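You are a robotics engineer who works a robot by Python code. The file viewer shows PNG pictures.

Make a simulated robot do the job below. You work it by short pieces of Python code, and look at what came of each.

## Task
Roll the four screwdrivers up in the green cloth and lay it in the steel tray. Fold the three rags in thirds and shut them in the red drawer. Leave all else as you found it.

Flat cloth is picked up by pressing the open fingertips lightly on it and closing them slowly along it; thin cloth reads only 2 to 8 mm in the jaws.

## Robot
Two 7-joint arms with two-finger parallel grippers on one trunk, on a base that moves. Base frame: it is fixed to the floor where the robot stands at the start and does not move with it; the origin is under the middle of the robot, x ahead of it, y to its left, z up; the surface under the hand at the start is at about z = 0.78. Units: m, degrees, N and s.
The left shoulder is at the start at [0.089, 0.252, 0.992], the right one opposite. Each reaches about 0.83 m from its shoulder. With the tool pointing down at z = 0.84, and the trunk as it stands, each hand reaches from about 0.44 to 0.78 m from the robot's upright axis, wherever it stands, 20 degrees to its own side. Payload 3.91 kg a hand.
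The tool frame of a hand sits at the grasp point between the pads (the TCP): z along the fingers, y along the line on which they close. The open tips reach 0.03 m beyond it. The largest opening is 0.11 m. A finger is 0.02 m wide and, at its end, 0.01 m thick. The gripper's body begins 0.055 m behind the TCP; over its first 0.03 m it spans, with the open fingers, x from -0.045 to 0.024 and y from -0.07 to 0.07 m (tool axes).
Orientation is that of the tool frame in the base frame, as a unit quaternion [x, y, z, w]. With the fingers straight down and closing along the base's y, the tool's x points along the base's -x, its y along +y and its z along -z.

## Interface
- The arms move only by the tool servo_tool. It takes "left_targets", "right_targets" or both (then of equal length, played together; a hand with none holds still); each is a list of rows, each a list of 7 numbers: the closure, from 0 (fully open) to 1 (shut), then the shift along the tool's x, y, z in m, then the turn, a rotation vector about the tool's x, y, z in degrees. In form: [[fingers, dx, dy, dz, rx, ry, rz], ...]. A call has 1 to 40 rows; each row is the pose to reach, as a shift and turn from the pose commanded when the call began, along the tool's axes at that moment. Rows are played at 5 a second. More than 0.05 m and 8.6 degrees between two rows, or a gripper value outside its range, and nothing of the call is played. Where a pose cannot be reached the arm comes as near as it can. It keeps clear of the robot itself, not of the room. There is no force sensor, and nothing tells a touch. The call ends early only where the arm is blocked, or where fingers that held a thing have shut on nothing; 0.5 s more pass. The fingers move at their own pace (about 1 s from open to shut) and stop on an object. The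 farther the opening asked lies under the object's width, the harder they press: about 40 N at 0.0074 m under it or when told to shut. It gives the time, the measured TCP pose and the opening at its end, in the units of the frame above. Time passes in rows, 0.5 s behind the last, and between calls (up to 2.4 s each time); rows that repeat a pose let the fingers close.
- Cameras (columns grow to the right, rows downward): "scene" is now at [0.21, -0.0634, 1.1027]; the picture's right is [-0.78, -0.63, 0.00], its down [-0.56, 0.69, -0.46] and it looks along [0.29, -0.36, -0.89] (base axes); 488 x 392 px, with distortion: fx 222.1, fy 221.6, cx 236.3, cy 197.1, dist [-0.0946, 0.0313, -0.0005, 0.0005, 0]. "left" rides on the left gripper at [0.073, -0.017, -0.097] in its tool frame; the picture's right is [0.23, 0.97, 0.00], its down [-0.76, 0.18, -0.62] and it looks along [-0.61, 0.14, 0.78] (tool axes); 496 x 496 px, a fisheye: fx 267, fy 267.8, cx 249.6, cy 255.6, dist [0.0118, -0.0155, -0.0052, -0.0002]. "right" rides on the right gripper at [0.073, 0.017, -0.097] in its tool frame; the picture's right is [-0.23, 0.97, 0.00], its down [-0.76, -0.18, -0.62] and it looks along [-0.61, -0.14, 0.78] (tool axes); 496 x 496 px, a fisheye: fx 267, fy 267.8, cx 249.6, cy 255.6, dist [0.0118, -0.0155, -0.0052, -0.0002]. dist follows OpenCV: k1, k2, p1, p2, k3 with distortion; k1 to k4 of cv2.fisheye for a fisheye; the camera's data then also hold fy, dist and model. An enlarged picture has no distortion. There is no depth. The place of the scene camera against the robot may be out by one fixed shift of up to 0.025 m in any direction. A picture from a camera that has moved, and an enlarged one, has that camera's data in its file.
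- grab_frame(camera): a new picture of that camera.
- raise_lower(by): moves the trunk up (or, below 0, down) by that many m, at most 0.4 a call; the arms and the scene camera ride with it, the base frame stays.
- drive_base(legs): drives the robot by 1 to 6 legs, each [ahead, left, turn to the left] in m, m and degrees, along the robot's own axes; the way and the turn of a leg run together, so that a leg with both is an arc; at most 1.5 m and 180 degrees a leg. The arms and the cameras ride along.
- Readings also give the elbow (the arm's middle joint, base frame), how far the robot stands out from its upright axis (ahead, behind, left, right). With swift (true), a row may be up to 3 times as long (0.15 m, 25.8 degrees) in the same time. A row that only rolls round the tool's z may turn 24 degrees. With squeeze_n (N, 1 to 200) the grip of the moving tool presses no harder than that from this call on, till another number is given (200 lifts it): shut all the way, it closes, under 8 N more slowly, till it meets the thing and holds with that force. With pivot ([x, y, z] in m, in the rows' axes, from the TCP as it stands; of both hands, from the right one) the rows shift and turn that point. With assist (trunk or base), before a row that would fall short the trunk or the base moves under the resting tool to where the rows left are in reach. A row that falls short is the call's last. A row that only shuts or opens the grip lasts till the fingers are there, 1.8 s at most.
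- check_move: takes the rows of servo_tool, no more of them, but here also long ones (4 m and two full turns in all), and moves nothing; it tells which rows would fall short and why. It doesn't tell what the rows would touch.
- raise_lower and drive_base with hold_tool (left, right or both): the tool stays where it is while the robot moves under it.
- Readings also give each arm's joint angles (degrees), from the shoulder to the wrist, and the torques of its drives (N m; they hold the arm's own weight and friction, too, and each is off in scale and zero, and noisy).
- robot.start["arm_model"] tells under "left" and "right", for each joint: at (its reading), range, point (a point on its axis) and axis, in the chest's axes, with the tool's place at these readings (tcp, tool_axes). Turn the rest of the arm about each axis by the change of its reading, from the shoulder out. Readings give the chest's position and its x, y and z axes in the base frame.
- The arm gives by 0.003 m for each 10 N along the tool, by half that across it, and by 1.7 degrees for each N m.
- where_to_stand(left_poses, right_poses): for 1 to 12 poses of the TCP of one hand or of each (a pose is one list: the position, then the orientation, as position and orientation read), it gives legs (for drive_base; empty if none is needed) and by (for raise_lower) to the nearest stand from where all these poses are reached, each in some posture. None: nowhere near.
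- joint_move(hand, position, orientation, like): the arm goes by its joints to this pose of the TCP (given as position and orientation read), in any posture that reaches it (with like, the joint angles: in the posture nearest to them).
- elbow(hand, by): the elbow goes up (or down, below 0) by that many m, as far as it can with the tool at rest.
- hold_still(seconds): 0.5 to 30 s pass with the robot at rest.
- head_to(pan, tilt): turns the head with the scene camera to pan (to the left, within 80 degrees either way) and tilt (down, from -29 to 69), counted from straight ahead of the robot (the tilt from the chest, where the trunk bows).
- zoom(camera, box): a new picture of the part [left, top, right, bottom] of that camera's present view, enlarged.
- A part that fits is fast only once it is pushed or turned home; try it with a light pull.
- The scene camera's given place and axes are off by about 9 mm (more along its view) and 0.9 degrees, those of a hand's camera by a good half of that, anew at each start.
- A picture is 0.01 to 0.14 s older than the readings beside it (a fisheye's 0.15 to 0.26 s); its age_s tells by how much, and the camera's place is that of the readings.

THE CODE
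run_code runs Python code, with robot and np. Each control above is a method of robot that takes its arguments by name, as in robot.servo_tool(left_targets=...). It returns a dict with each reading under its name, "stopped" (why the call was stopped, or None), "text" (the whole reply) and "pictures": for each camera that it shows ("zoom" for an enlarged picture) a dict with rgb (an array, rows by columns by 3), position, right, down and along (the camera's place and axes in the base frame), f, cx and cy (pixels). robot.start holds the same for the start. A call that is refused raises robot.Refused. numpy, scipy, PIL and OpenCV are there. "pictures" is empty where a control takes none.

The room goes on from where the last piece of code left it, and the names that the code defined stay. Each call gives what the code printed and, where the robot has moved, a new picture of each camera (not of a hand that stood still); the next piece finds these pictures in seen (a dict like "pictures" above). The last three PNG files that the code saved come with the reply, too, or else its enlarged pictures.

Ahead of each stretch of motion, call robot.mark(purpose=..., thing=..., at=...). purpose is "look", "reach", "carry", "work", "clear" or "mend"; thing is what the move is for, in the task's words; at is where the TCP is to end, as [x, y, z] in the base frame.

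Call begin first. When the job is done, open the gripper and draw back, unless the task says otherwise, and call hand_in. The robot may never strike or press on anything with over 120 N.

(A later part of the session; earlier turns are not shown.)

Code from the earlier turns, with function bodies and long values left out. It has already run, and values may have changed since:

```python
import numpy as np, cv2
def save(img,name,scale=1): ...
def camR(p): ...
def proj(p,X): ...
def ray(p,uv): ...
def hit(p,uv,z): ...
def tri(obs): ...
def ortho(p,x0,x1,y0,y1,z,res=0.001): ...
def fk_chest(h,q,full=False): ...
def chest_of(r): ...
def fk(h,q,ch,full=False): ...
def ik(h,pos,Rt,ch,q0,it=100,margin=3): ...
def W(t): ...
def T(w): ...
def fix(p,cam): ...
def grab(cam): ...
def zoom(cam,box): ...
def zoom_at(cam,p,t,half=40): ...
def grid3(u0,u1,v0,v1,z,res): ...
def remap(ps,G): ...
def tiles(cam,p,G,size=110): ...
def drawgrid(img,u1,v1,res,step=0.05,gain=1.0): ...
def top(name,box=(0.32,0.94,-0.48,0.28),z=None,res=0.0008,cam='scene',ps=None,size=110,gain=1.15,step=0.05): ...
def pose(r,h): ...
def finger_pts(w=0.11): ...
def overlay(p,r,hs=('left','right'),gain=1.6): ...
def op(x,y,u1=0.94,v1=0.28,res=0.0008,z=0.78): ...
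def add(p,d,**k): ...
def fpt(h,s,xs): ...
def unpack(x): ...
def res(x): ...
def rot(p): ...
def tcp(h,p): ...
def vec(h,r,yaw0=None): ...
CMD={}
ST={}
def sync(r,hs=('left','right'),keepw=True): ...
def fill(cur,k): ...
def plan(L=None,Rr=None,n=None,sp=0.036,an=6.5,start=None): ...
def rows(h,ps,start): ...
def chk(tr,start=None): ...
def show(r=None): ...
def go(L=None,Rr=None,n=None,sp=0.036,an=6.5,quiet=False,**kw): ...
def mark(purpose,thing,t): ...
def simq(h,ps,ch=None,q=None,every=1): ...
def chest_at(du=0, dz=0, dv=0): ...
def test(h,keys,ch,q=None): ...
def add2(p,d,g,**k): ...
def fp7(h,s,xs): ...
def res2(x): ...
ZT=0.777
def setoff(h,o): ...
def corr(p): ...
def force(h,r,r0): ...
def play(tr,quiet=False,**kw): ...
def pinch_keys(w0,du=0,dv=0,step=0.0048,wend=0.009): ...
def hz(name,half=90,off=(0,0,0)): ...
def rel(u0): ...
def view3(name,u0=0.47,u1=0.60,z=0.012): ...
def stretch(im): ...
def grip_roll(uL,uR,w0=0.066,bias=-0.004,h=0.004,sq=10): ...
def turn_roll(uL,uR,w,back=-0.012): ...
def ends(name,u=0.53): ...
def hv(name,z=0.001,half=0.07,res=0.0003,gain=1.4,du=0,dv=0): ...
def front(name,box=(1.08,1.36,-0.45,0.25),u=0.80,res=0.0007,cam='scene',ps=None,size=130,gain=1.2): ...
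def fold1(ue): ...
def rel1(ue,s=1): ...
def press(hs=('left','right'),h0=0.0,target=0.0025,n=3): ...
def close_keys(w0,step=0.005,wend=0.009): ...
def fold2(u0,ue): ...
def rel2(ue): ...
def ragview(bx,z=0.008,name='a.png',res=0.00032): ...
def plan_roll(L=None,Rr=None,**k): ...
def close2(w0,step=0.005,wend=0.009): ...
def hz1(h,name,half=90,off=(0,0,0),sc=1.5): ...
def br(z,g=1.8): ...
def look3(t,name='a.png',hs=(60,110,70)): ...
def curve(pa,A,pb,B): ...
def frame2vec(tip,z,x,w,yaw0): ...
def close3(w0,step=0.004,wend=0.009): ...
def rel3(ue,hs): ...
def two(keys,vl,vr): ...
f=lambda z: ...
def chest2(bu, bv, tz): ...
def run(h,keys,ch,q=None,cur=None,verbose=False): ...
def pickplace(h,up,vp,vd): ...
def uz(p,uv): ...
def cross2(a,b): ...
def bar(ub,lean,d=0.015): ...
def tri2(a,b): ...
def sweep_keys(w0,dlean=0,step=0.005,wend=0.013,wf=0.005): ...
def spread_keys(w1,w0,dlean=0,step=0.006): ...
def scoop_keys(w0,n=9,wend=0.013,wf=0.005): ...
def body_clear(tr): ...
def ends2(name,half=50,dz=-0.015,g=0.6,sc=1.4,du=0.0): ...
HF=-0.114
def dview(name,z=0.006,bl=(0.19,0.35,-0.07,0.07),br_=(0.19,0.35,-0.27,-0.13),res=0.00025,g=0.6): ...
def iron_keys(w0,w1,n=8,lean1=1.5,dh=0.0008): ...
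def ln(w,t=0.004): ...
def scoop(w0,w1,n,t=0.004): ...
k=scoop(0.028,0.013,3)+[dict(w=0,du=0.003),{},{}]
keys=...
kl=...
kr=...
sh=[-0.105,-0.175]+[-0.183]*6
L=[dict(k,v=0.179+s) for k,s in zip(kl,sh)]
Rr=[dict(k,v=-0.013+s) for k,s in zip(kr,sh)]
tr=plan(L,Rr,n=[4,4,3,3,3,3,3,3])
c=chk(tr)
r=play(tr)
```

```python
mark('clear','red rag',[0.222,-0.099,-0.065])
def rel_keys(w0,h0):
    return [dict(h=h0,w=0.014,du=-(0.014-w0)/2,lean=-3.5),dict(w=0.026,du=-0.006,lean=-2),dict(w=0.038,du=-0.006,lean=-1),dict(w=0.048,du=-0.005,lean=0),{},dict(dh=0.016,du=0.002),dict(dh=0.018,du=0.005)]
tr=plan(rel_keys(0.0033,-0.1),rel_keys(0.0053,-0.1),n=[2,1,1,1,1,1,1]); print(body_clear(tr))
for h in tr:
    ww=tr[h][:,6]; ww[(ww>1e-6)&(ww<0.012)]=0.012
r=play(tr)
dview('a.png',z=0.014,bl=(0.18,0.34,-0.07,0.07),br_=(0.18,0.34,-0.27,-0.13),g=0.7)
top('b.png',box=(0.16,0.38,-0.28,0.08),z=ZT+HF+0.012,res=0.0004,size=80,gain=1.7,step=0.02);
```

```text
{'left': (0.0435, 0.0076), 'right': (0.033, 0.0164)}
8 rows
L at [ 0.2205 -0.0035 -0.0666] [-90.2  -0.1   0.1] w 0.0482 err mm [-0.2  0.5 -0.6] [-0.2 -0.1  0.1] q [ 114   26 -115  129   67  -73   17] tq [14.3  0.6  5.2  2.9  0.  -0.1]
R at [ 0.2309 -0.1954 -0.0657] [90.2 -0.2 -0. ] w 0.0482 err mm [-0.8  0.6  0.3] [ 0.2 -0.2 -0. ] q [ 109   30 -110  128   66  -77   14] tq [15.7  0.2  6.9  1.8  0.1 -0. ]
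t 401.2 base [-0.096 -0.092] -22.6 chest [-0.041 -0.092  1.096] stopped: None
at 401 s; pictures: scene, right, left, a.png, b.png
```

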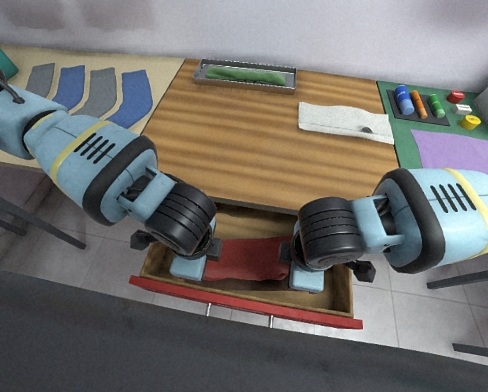

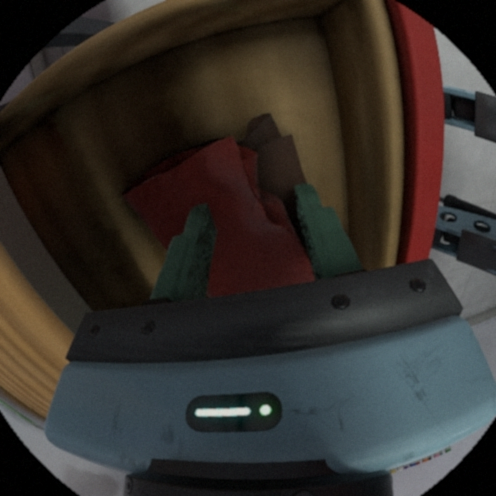

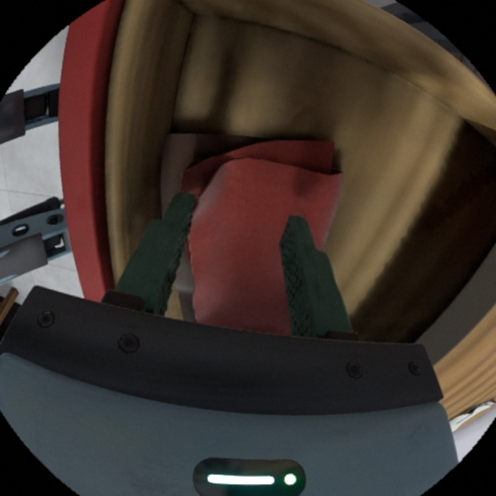

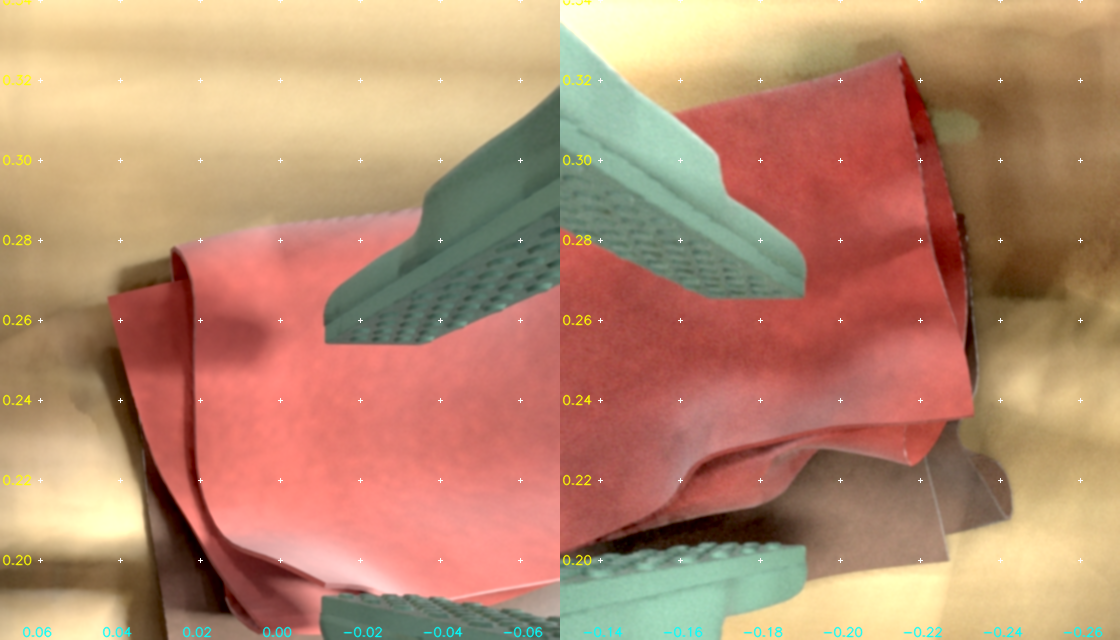

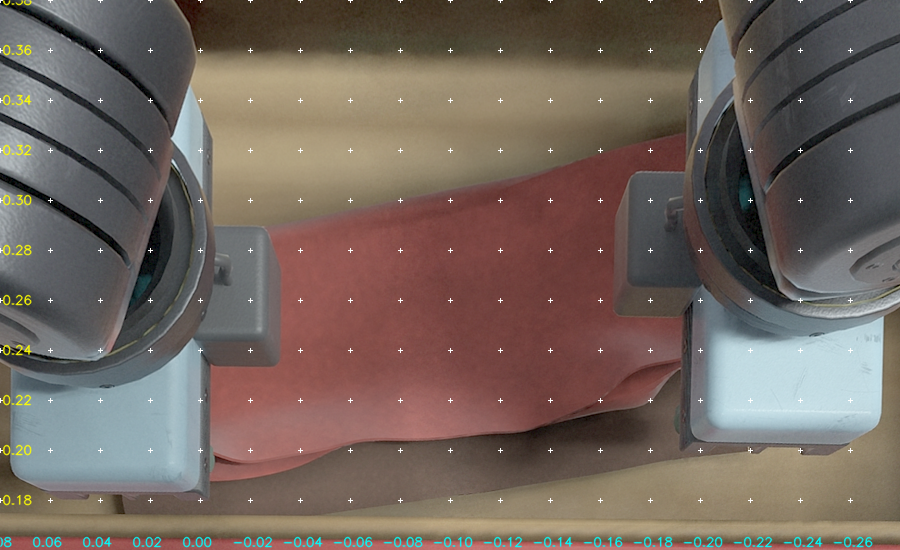

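```python
ends2('a.png',half=95,dz=-0.03,du=0.012,g=0.7)
p=grab('scene'); z=zoom_at('scene',p,[0.25,-0.1,ZT+HF+0.012],55); save((255*(z['rgb']/255.)**(1/1.8)).astype(np.uint8),'b.png',2)
```

```text
at 401 s; pictures: a.png, b.png
```

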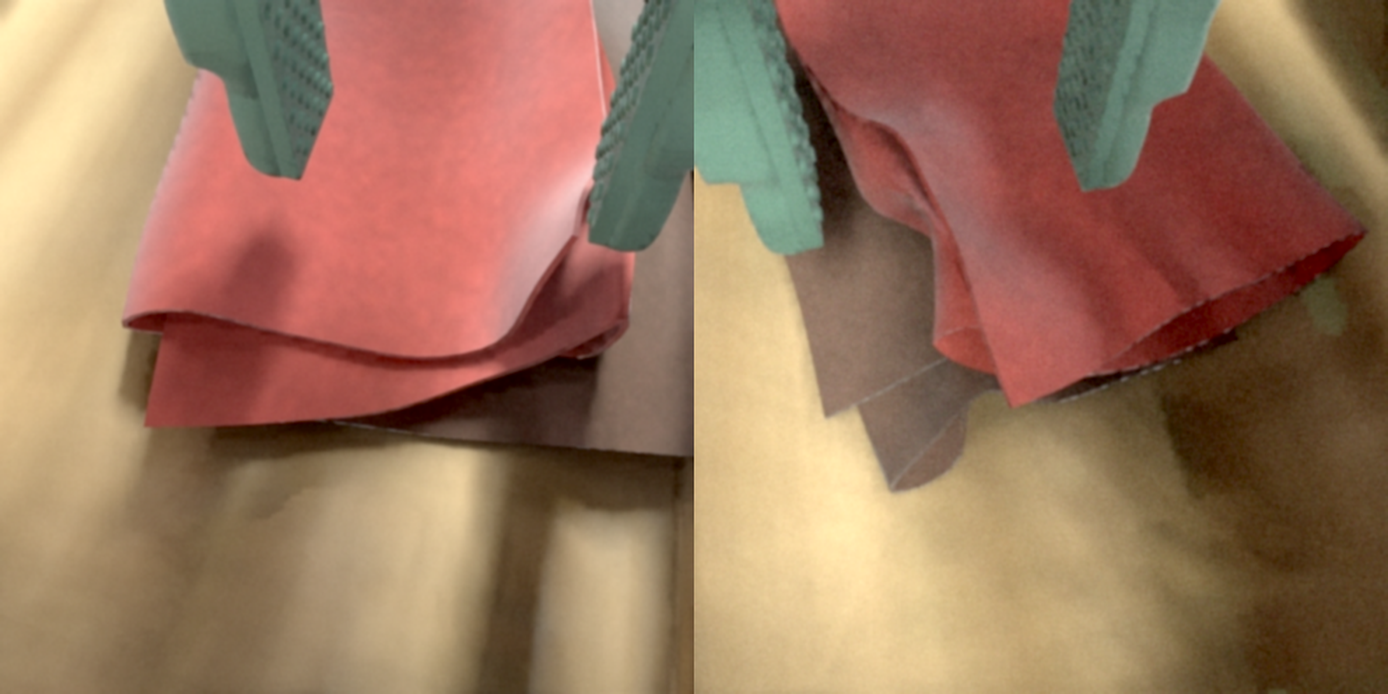

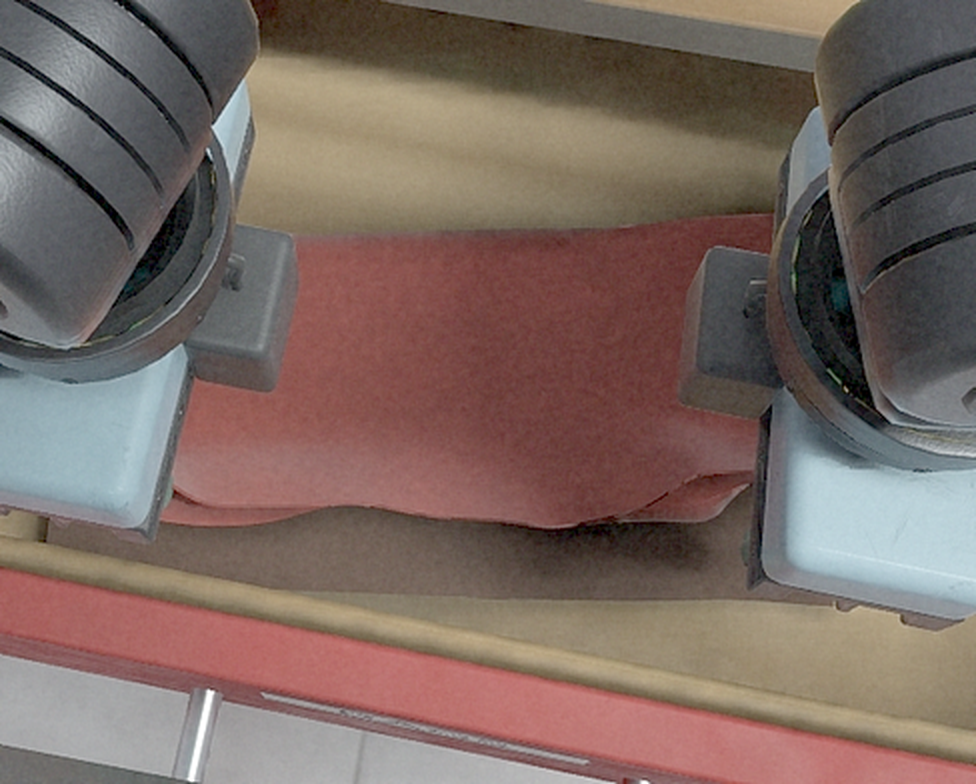

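```python
mark('clear','red rag',[0.25,-0.105,-0.015])
r=go([dict(u=0.217,h=-0.045,w=0.054),dict(u=0.24,h=-0.015,lean=-3)],[dict(u=0.232,h=-0.045,w=0.054),dict(u=0.25,h=-0.015,lean=-3)],n=[2,2])
dview('a.png',z=0.014,bl=(0.16,0.34,-0.07,0.07),br_=(0.16,0.34,-0.27,-0.13),g=0.7)
top('b.png',box=(0.16,0.38,-0.28,0.08),z=ZT+HF+0.012,res=0.0004,size=80,gain=1.7,step=0.02);
```

```text
4 rows
L at [ 0.2404 -0.003  -0.0153] [-90.   -2.8   0.2] w 0.0551 err mm [ 0.4  1.  -0.3] [-0.   0.2  0.2] q [ 120   27 -110  131   73  -75   16] tq [14.4  0.2  6.   1.8 -0.2  0. ]
R at [ 0.2492 -0.1945 -0.0147] [90.1 -2.9 -0. ] w 0.0521 err mm [-0.8  1.5  0.3] [ 0.1  0.1 -0. ] q [ 114   30 -105  131   71  -81   13] tq [15.1 -0.3  6.7  0.9 -0.  -0.1]
t 402.5 base [-0.096 -0.092] -22.6 chest [-0.041 -0.092  1.097] stopped: None
at 402 s; pictures: scene, right, left, a.png, b.png
```

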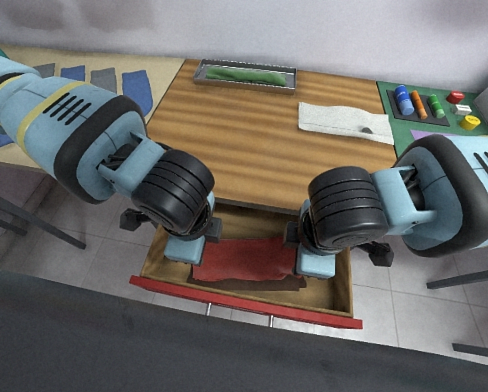

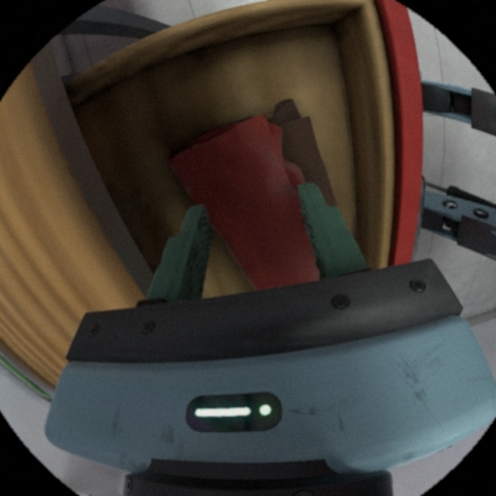

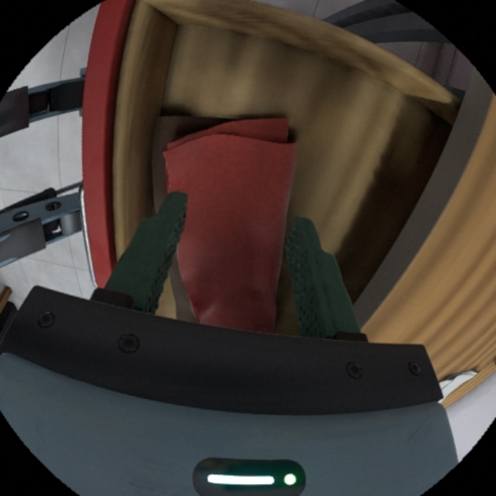

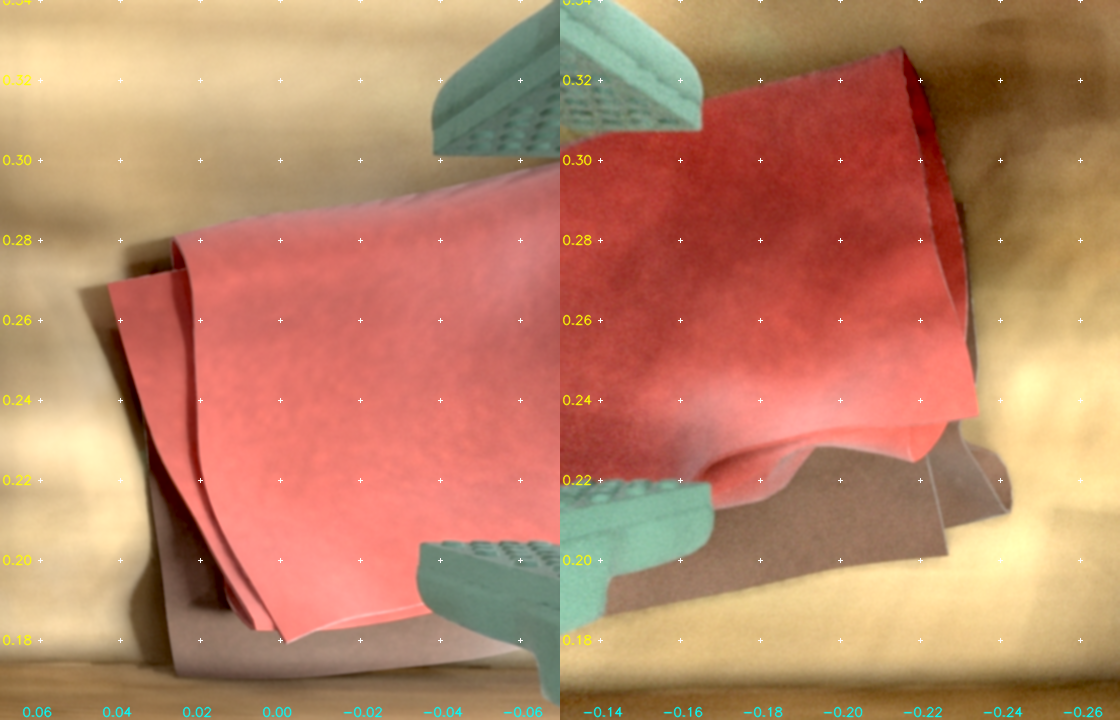

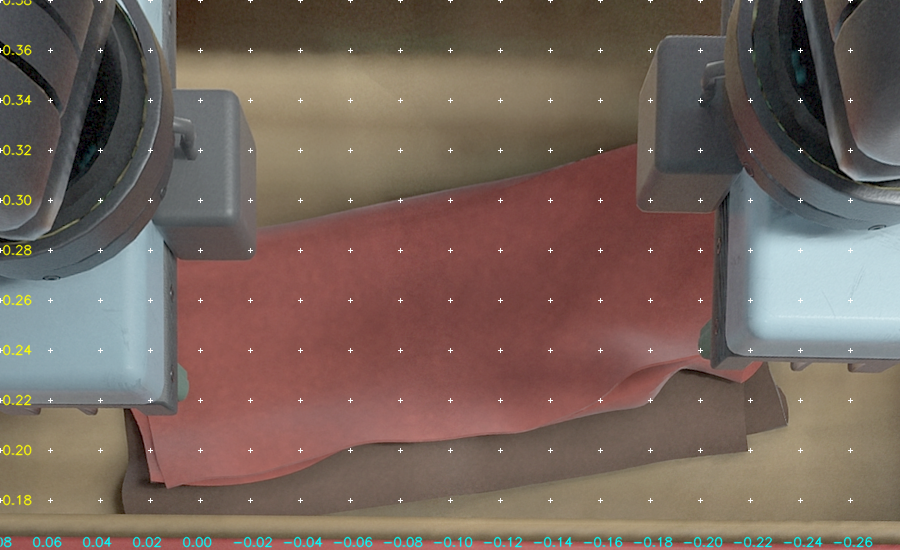

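```python
DU,DV=0.096,-0.158
L=[dict(u=0.28,v=-0.01,h=0.04,lean=-5),dict(u=0.41,v=-0.032,h=0.055,lean=-4,w=0.05),dict(u=0.602-DU,v=-0.207-DV,h=0.04,lean=-3,w=0.048)]
Rr=[dict(u=0.285,v=-0.2,h=0.04,lean=-5),dict(u=0.41,v=-0.228,h=0.055,lean=-4,w=0.05),dict(u=0.598-DU,v=-0.405-DV,h=0.04,lean=-3,w=0.048)]
tr=plan(L,Rr,n=[2,4,4]); c=chk(tr); print(c,body_clear(tr)); assert 'every row' in c
mark('reach','white rag',[0.60,-0.306,0.04])
r=play(tr,quiet=True)
r=robot.drive_base(legs=[[DU,DV,-0.3]]); ST['r']=r; print(r['stopped']); sync(r); show(r)
hv('b.png',half=0.07,z=0.004,du=0.03,gain=1.0)
ends2('a.png',half=100,dz=-0.038,du=0.02,g=1.2)
```

```text
every row is in reach {'left': (0.0495, 0.079), 'right': (0.0465, 0.0843)}
None
L at [ 0.6019 -0.2087  0.0396] [-90.3  -3.2  -0.1] w 0.0492 err mm [0. 0. 0.] [0. 0. 0.] q [ 122   10 -101   69   92  -79  -32] tq [21.3  0.8  6.4 -0.4 -0.1 -0.1]
R at [ 0.5972 -0.4066  0.0402] [90.  -3.   0.2] w 0.0492 err mm [0. 0. 0.] [0. 0. 0.] q [120  27 -97  82  88 -81 -35] tq [22.5 -0.2  8.4 -0.5  0.  -0. ]
t 407.3 base [ 0.001 -0.254] -23.0 chest [ 0.055 -0.251  1.097] stopped: None
at 407 s; pictures: scene, right, left, b.png, a.png
```

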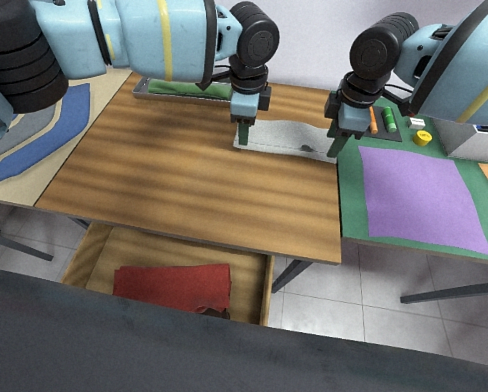

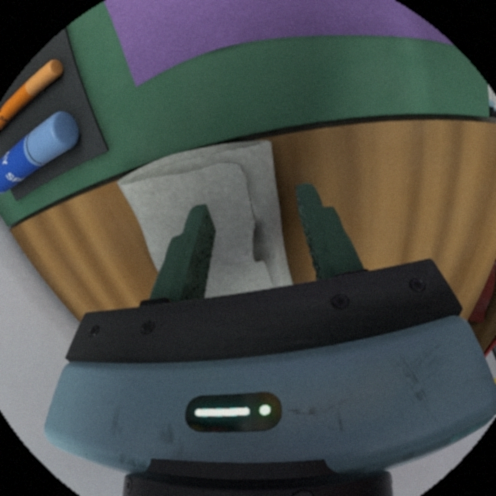

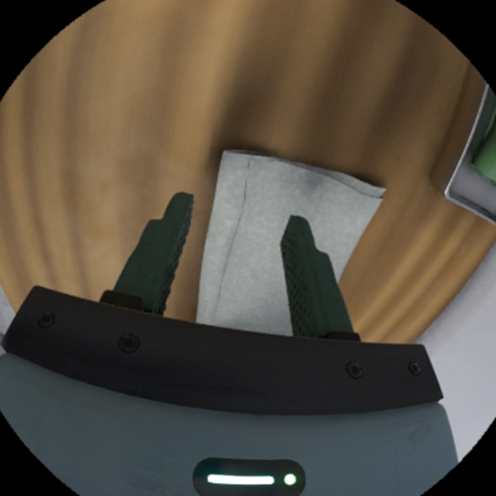

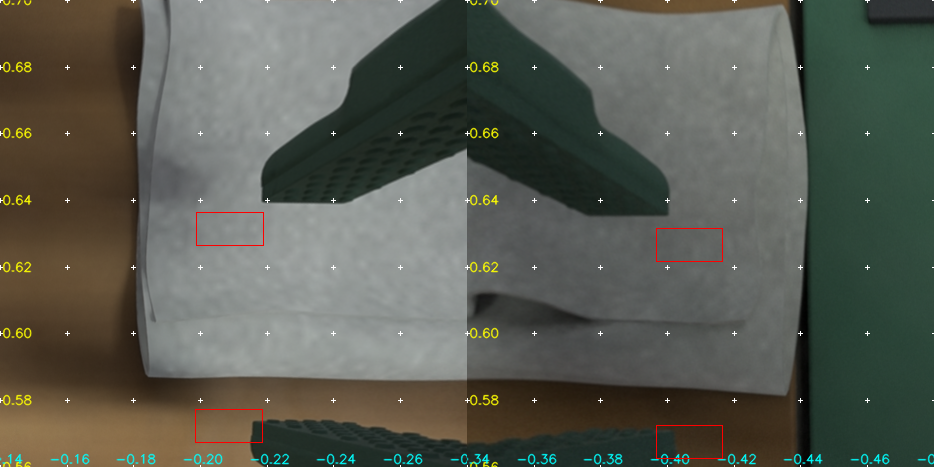

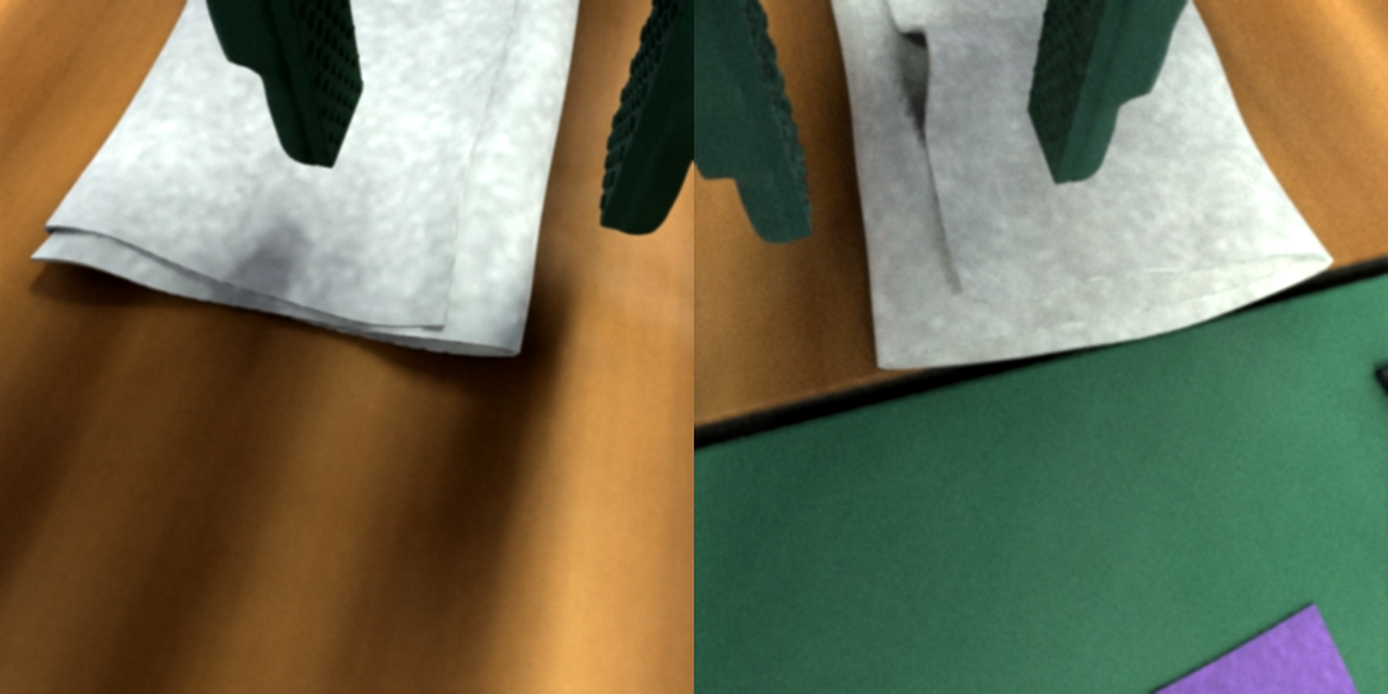

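```python
W0=0.049
mark('reach','white rag',[0.626,-0.306,0.0])
L=[dict(u=0.606,v=-0.207,h=0.018,w=W0,lean=ln(W0),yaw=-90,side=0),dict(h=0.007)]; Rr=[dict(u=0.603,v=-0.405,h=0.018,w=W0,lean=ln(W0),yaw=90,side=0),dict(h=0.006)]
k=scoop(W0,0.013,7)+[dict(w=0,du=0.003),{},{}]
c=chk(plan(L+[dict(h=-0.003)]+k,Rr+[dict(h=-0.003)]+k,n=[2,2,2]+[1]*len(k))); print(c); assert 'every row' in c
r=go(L,Rr,n=[2,2],quiet=True)
r=go([dict(h=-0.0003)],[dict(h=-0.0025)],n=[2])
e={h:vec(h,r,CMD[h][3])[2]-CMD[h][2] for h in ('left','right')}; print(e)
if min(e.values())<0.0025: r=go(*[[dict(dh=min(0,e[h]-0.0035))] for h in ('left','right')],n=[1])
r=go(k,k,n=[1]*len(k),squeeze_n=40)
ends2('a.png',half=65,dz=0.003,du=0.005,g=1.2)
top('b.png',box=(0.55,0.75,-0.48,-0.14),z=ZT+0.004,res=0.0004,size=80,gain=1.0,step=0.02);
```

```text
every row is in reach
2 rows
L at [ 0.6052 -0.2062  0.0035] [-89.8  -4.   -0.1] w 0.0492 err mm [-0.8  0.8  3.8] [ 0.2  0.1 -0.1] q [ 118   10 -102   67   89  -76  -32] tq [18.1 -0.1  5.   0.  -0.1 -0.1]
R at [ 0.603  -0.4051  0.0005] [90.1 -4.3 -0. ] w 0.0492 err mm [ 0.  -0.1  3. ] [ 0.1 -0.2 -0. ] q [116  26 -98  79  84 -77 -36] tq [19.  -0.5  6.9 -0.4  0.1  0. ]
t 409.8 base [ 0.001 -0.254] -23.0 chest [ 0.054 -0.251  1.097] stopped: None
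{'left': np.float64(0.0037745140972345378), 'right': np.float64(0.002984120420602086)}
10 rows
L at [ 0.6258 -0.2076  0.0042] [-90.   -9.4   0.3] w 0.0040 err mm [-1.2 -0.6  4.5] [-0.  -0.4  0.3] q [ 118   10 -102   67   85  -72  -31] tq [18.2  1.5  3.6 -0.5 -0.4 -0.2]
R at [ 0.6234 -0.4038  0.0017] [90.  -9.6 -0.4] w 0.0096 err mm [-0.6  1.2  4.2] [-0.  -0.6 -0.4] q [116  26 -98  79  80 -74 -35] tq [18.7  0.6  5.5 -1.  -0.2 -0.3]
t 412.3 base [ 0.001 -0.254] -23.0 chest [ 0.054 -0.251  1.097] stopped: None
at 412 s; pictures: scene, right, left, a.png, b.png
```

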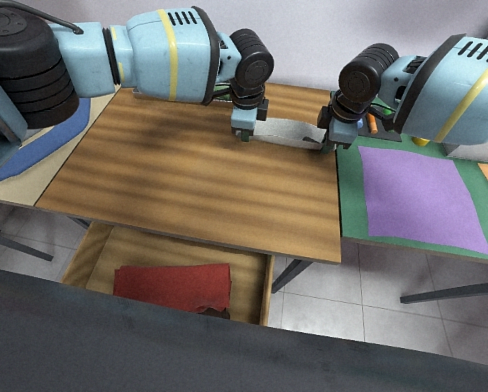

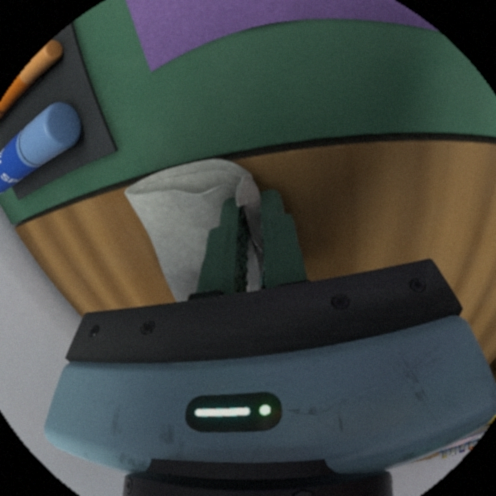

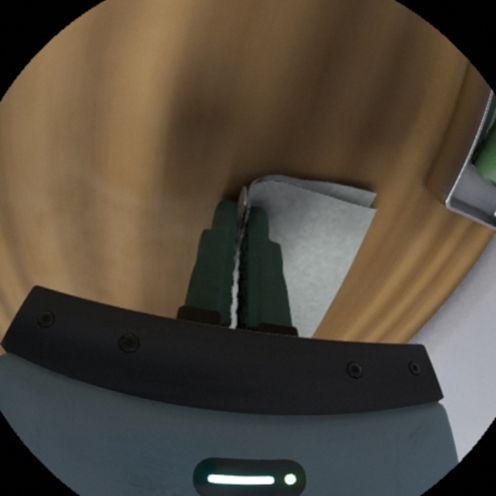

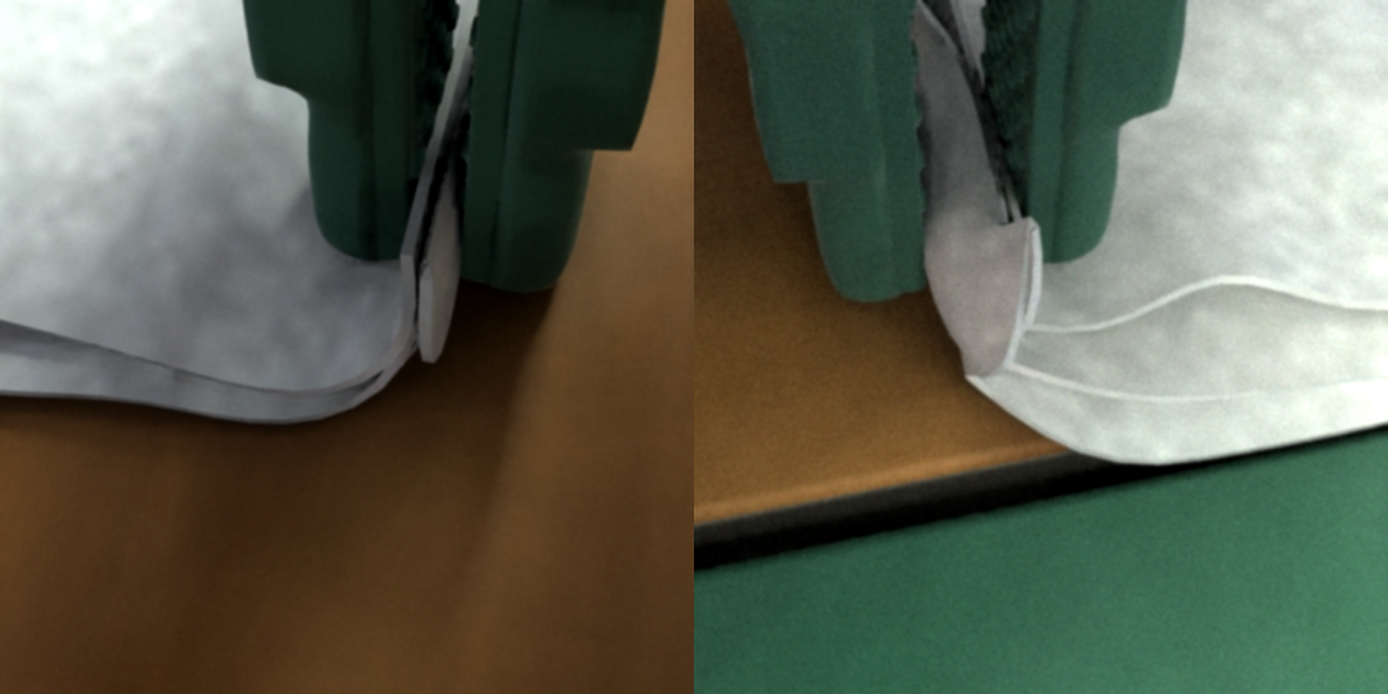

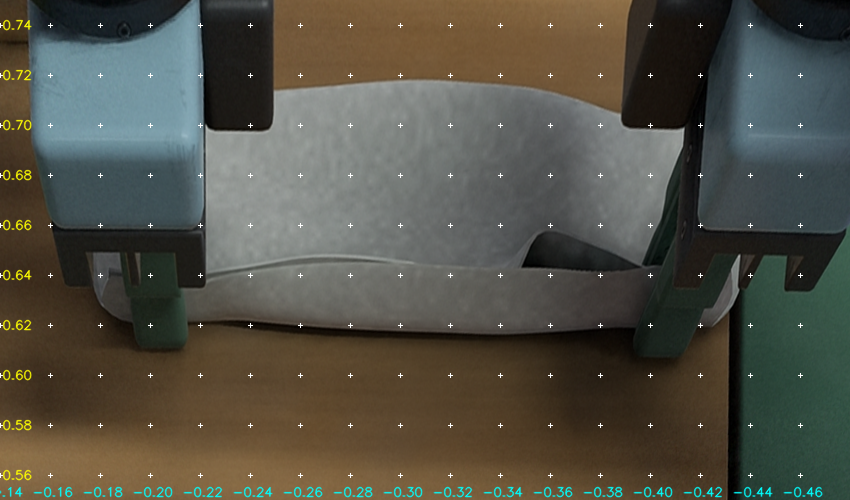

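```python
keys=[dict(du=0.01,h=0.04,lean=-13),dict(u=0.628,h=0.095,lean=-18)]
tr=plan(keys,keys,n=[3,3]); c=chk(tr); print(c); assert 'every row' in c
mark('carry','white rag',[0.26,-0.1,-0.09])
r=play(tr)
ends2('a.png',half=60,dz=-0.015,g=1.0)
p=grab('scene'); z=zoom_at('scene',p,[0.63,-0.305,ZT+0.06],65); save(z['rgb'],'b.png',2)
```

```text
every row is in reach
6 rows
L at [ 0.6278 -0.2062  0.0958] [-90.1 -17.9   0. ] w 0.0036 err mm [-0.2  0.8  0.8] [-0.1  0.1  0. ] q [ 129   14 -102   79   83  -74  -23] tq [20.5  0.6  6.5 -1.  -0.4 -0. ]
R at [ 0.6282 -0.4051  0.0958] [ 90.  -18.1   0.1] w 0.0036 err mm [ 0.2 -0.1  0.8] [ 0.  -0.1  0.1] q [124  30 -95  90  77 -77 -29] tq [21.6 -0.3  8.7 -1.1 -0.2 -0. ]
t 414.1 base [ 0.002 -0.254] -23.0 chest [ 0.055 -0.251  1.097] stopped: None
at 415 s; pictures: scene, right, left, a.png, b.png
```

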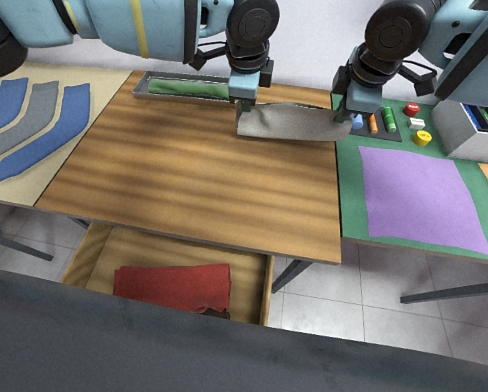

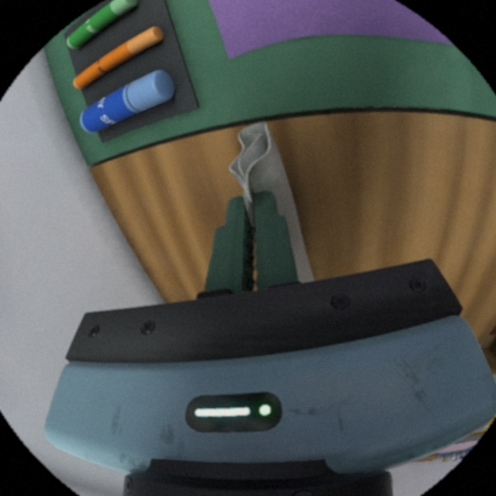

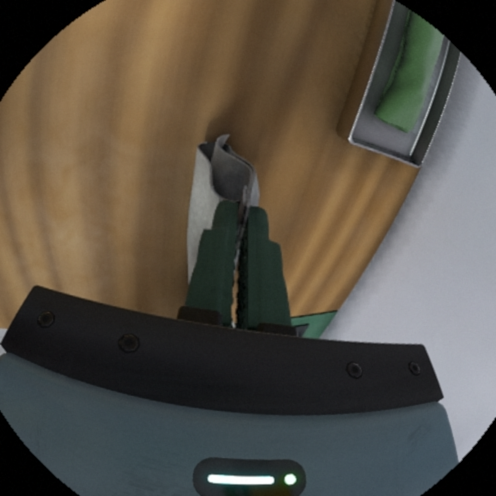

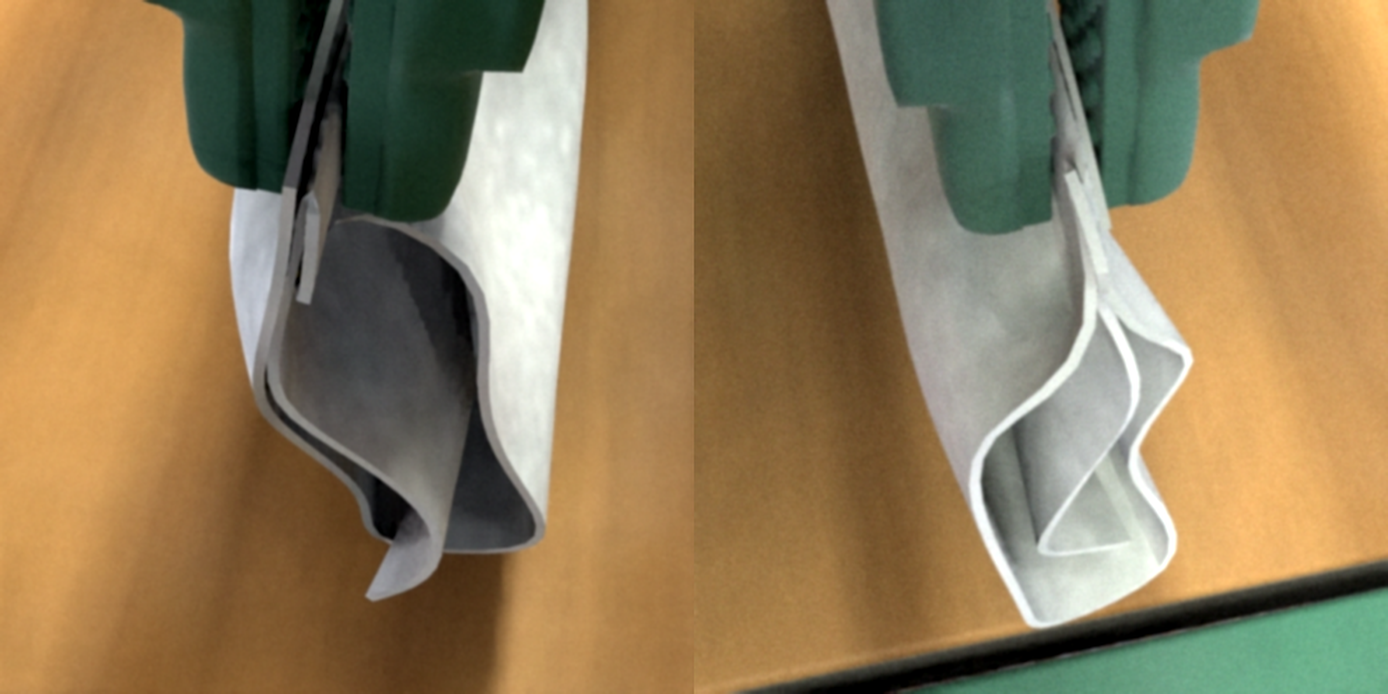

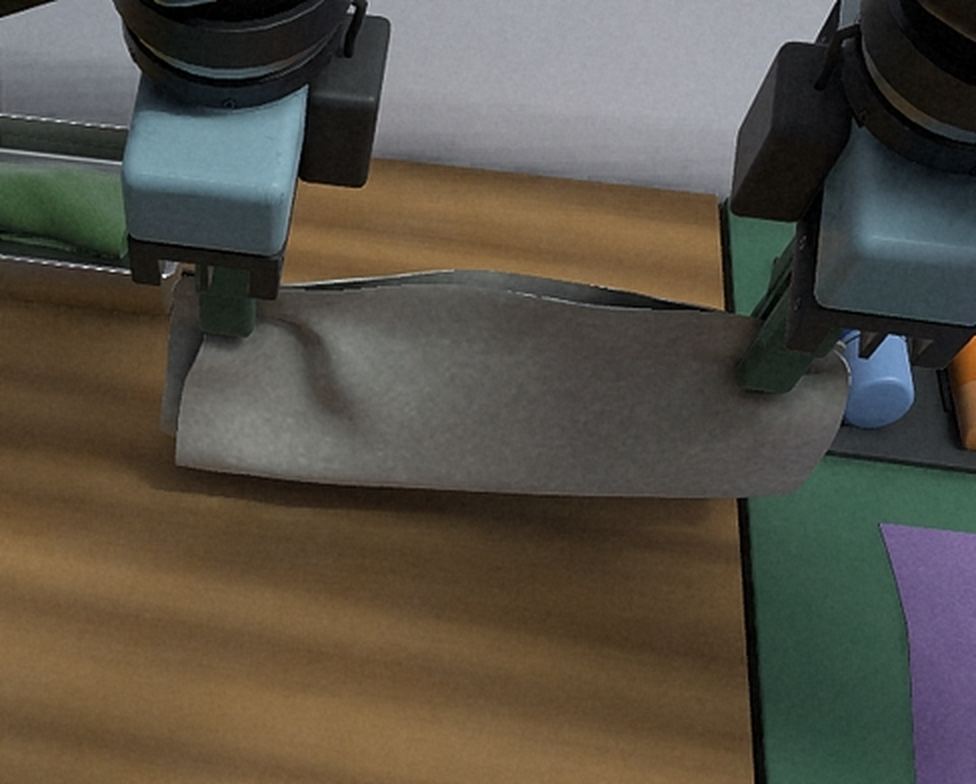

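```python
mark('carry','white rag',[0.25,-0.1,-0.082])
r=robot.drive_base(legs=[[-0.097,0.162,0.0]]); ST['r']=r; print(r['stopped']); sync(r); show(r)
vl0,vr0=CMD['left'][1],CMD['right'][1]; s=-0.1-(vl0+vr0)/2+0.003; print(s)
kl=[dict(u=0.42,h=0.112,lean=-23),dict(u=0.315,h=0.105,lean=-29),dict(u=0.303,h=0.04,lean=-38),dict(u=0.321,h=-0.014,lean=-45),dict(u=0.319,h=-0.034,lean=-42),dict(u=0.293,h=-0.056,lean=-32),dict(u=0.262,h=-0.071,lean=-22),dict(u=0.244,h=-0.079,lean=-16)]
kr=[dict(u=0.42,h=0.112,lean=-23),dict(u=0.315,h=0.105,lean=-29),dict(u=0.303,h=0.04,lean=-38),dict(u=0.321,h=-0.01,lean=-45),dict(u=0.32,h=-0.03,lean=-42),dict(u=0.297,h=-0.055,lean=-32),dict(u=0.271,h=-0.073,lean=-22),dict(u=0.255,h=-0.083,lean=-16)]
sh=[0.55*s,0.95*s]+[s]*6
L=[dict(k,v=vl0+a,yaw=-90,side=0) for k,a in zip(kl,sh)]; Rr=[dict(k,v=vr0+a,yaw=90,side=0) for k,a in zip(kr,sh)]
tr=plan(L,Rr,n=[4,3,3,3,3,3,3,3]); c=chk(tr); print(c,body_clear(tr)); assert 'every row' in c and min(min(v) for v in body_clear(tr).values())>0.004
r=play(tr)
ends2('a.png',half=95,dz=-0.012,du=0.025,g=0.8)
top('b.png',box=(0.16,0.38,-0.28,0.08),z=ZT+HF+0.02,res=0.0004,size=80,gain=1.4,step=0.02);
```

```text
None
L at [ 0.5313 -0.0441  0.0954] [-90.  -17.8   0. ] w 0.0036 err mm [0. 0. 0.] [0. 0. 0.] q [ 129   14 -102   79   83  -74  -23] tq [20.9  1.4  7.  -1.1 -0.5 -0.1]
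R at [ 0.5318 -0.2421  0.0949] [ 90.  -18.1  -0. ] w 0.0036 err mm [0. 0. 0.] [0. 0. 0.] q [124  30 -95  90  77 -77 -29] tq [21.5  0.1  8.9 -0.9 -0.2  0.1]
t 417.1 base [-0.095 -0.087] -22.8 chest [-0.041 -0.088  1.097] stopped: None
0.046116077136712647
every row is in reach {'left': (0.0128, 0.0187), 'right': (0.0128, 0.0169)}
26 rows
L at [ 0.244   0.0033 -0.0797] [-90.1 -16.1  -0.2] w 0.0033 err mm [-0.   1.3 -0.7] [-0.1 -0.1 -0.2] q [ 116   21 -123  132   47  -76   32] tq [13.2  1.   4.3  3.3 -0.3 -0.3]
R at [ 0.2546 -0.1959 -0.0831] [ 90.  -15.8   0. ] w 0.0036 err mm [-0.4  0.1 -0.1] [0.  0.2 0. ] q [ 108   28 -117  131   44  -80   24] tq [14.4  0.3  6.   2.4 -0.2 -0.2]
t 422.7 base [-0.095 -0.087] -22.8 chest [-0.042 -0.087  1.097] stopped: None
at 423 s; pictures: scene, right, left, a.png, b.png
```

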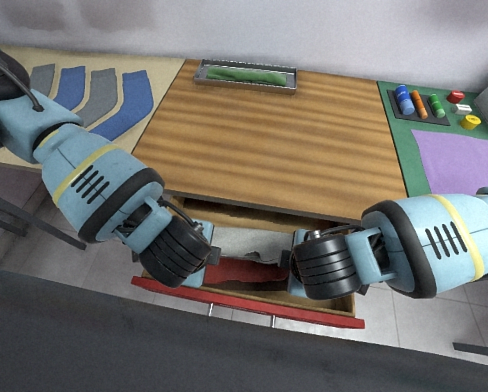

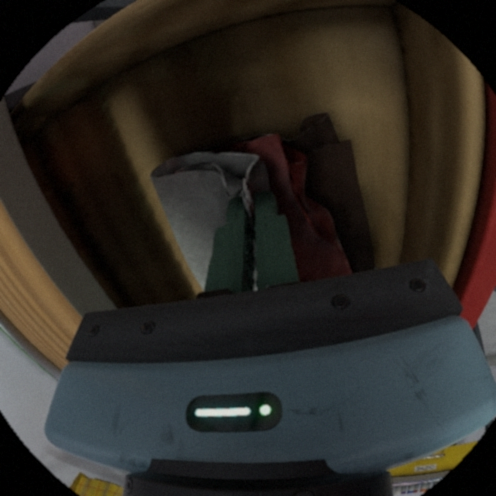

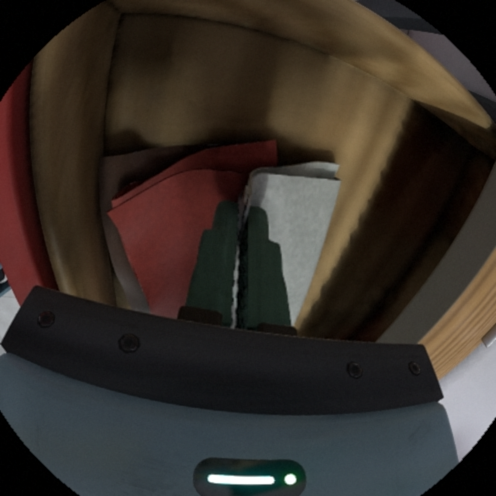

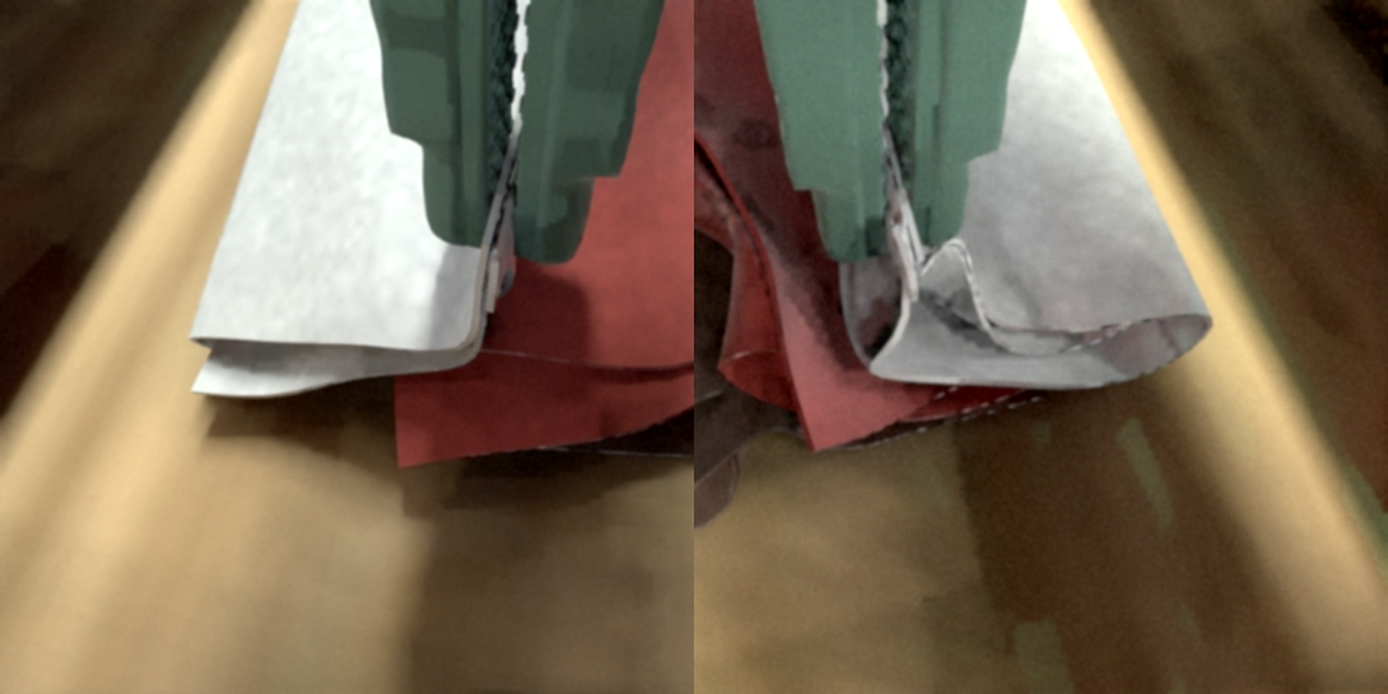

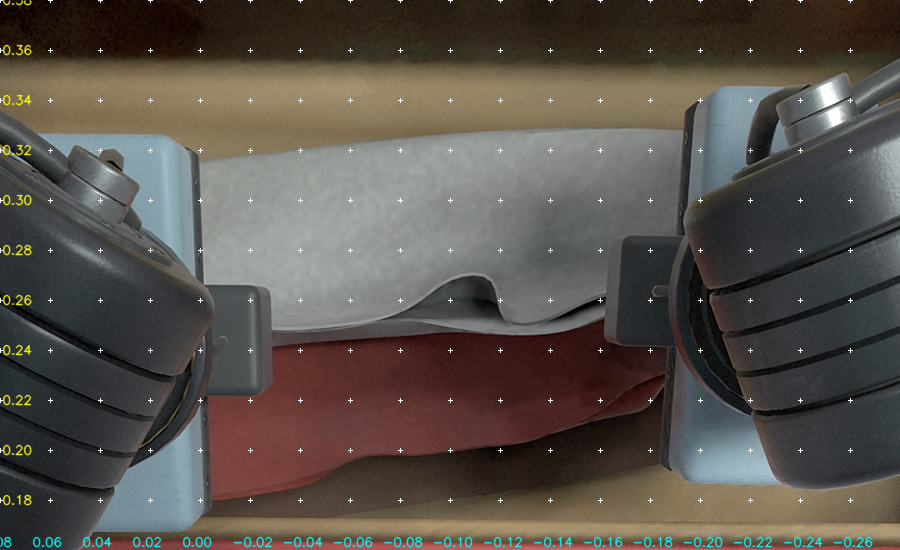

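```python
mark('clear','white rag',[0.22,-0.097,-0.045])
def rel4(e): return [dict(du=-0.004-e,dh=-0.003,lean=-16),dict(du=-0.005,w=0.014,lean=-14),dict(du=-0.01,w=0.028,lean=-9),dict(du=-0.011,w=0.032,lean=-4),dict(du=-0.007,dh=0.004,lean=0),dict(du=0.002,dh=0.018),dict(du=0.01,dh=0.018)]
tr=plan(rel4(0),rel4(0.005),n=[2,1,2,2,1,1,1])
for h in tr:
    ww=tr[h][:,6]; ww[(ww>1e-6)&(ww<0.012)]=0.012
print(body_clear(tr)); c=chk(tr); print(c); assert 'every row' in c
r=play(tr)
dview('a.png',z=0.022,bl=(0.17,0.35,-0.07,0.07),br_=(0.17,0.35,-0.27,-0.13),g=0.8)
top('b.png',box=(0.16,0.38,-0.28,0.08),z=ZT+HF+0.02,res=0.0004,size=80,gain=1.4,step=0.02);
```

```text
{'left': (0.057, 0.009), 'right': (0.0482, 0.0139)}
every row is in reach
10 rows
L at [ 0.2196  0.0025 -0.0428] [-90.1  -0.3   0.1] w 0.0310 err mm [ 0.6  0.5 -0.8] [-0.1 -0.3  0.1] q [ 121   25 -117  131   71  -70   20] tq [13.9  0.2  5.3  2.2 -0.1  0.1]
R at [ 0.2246 -0.1956 -0.0457] [90.2 -0.2  0.4] w 0.0310 err mm [-0.4  0.5  0.3] [ 0.2 -0.2  0.4] q [ 112   30 -110  131   68  -77   15] tq [15.3 -0.3  6.7  1.7  0.  -0.1]
t 426.3 base [-0.095 -0.087] -22.8 chest [-0.042 -0.087  1.097] stopped: None
at 426 s; pictures: scene, right, left, a.png, b.png
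```

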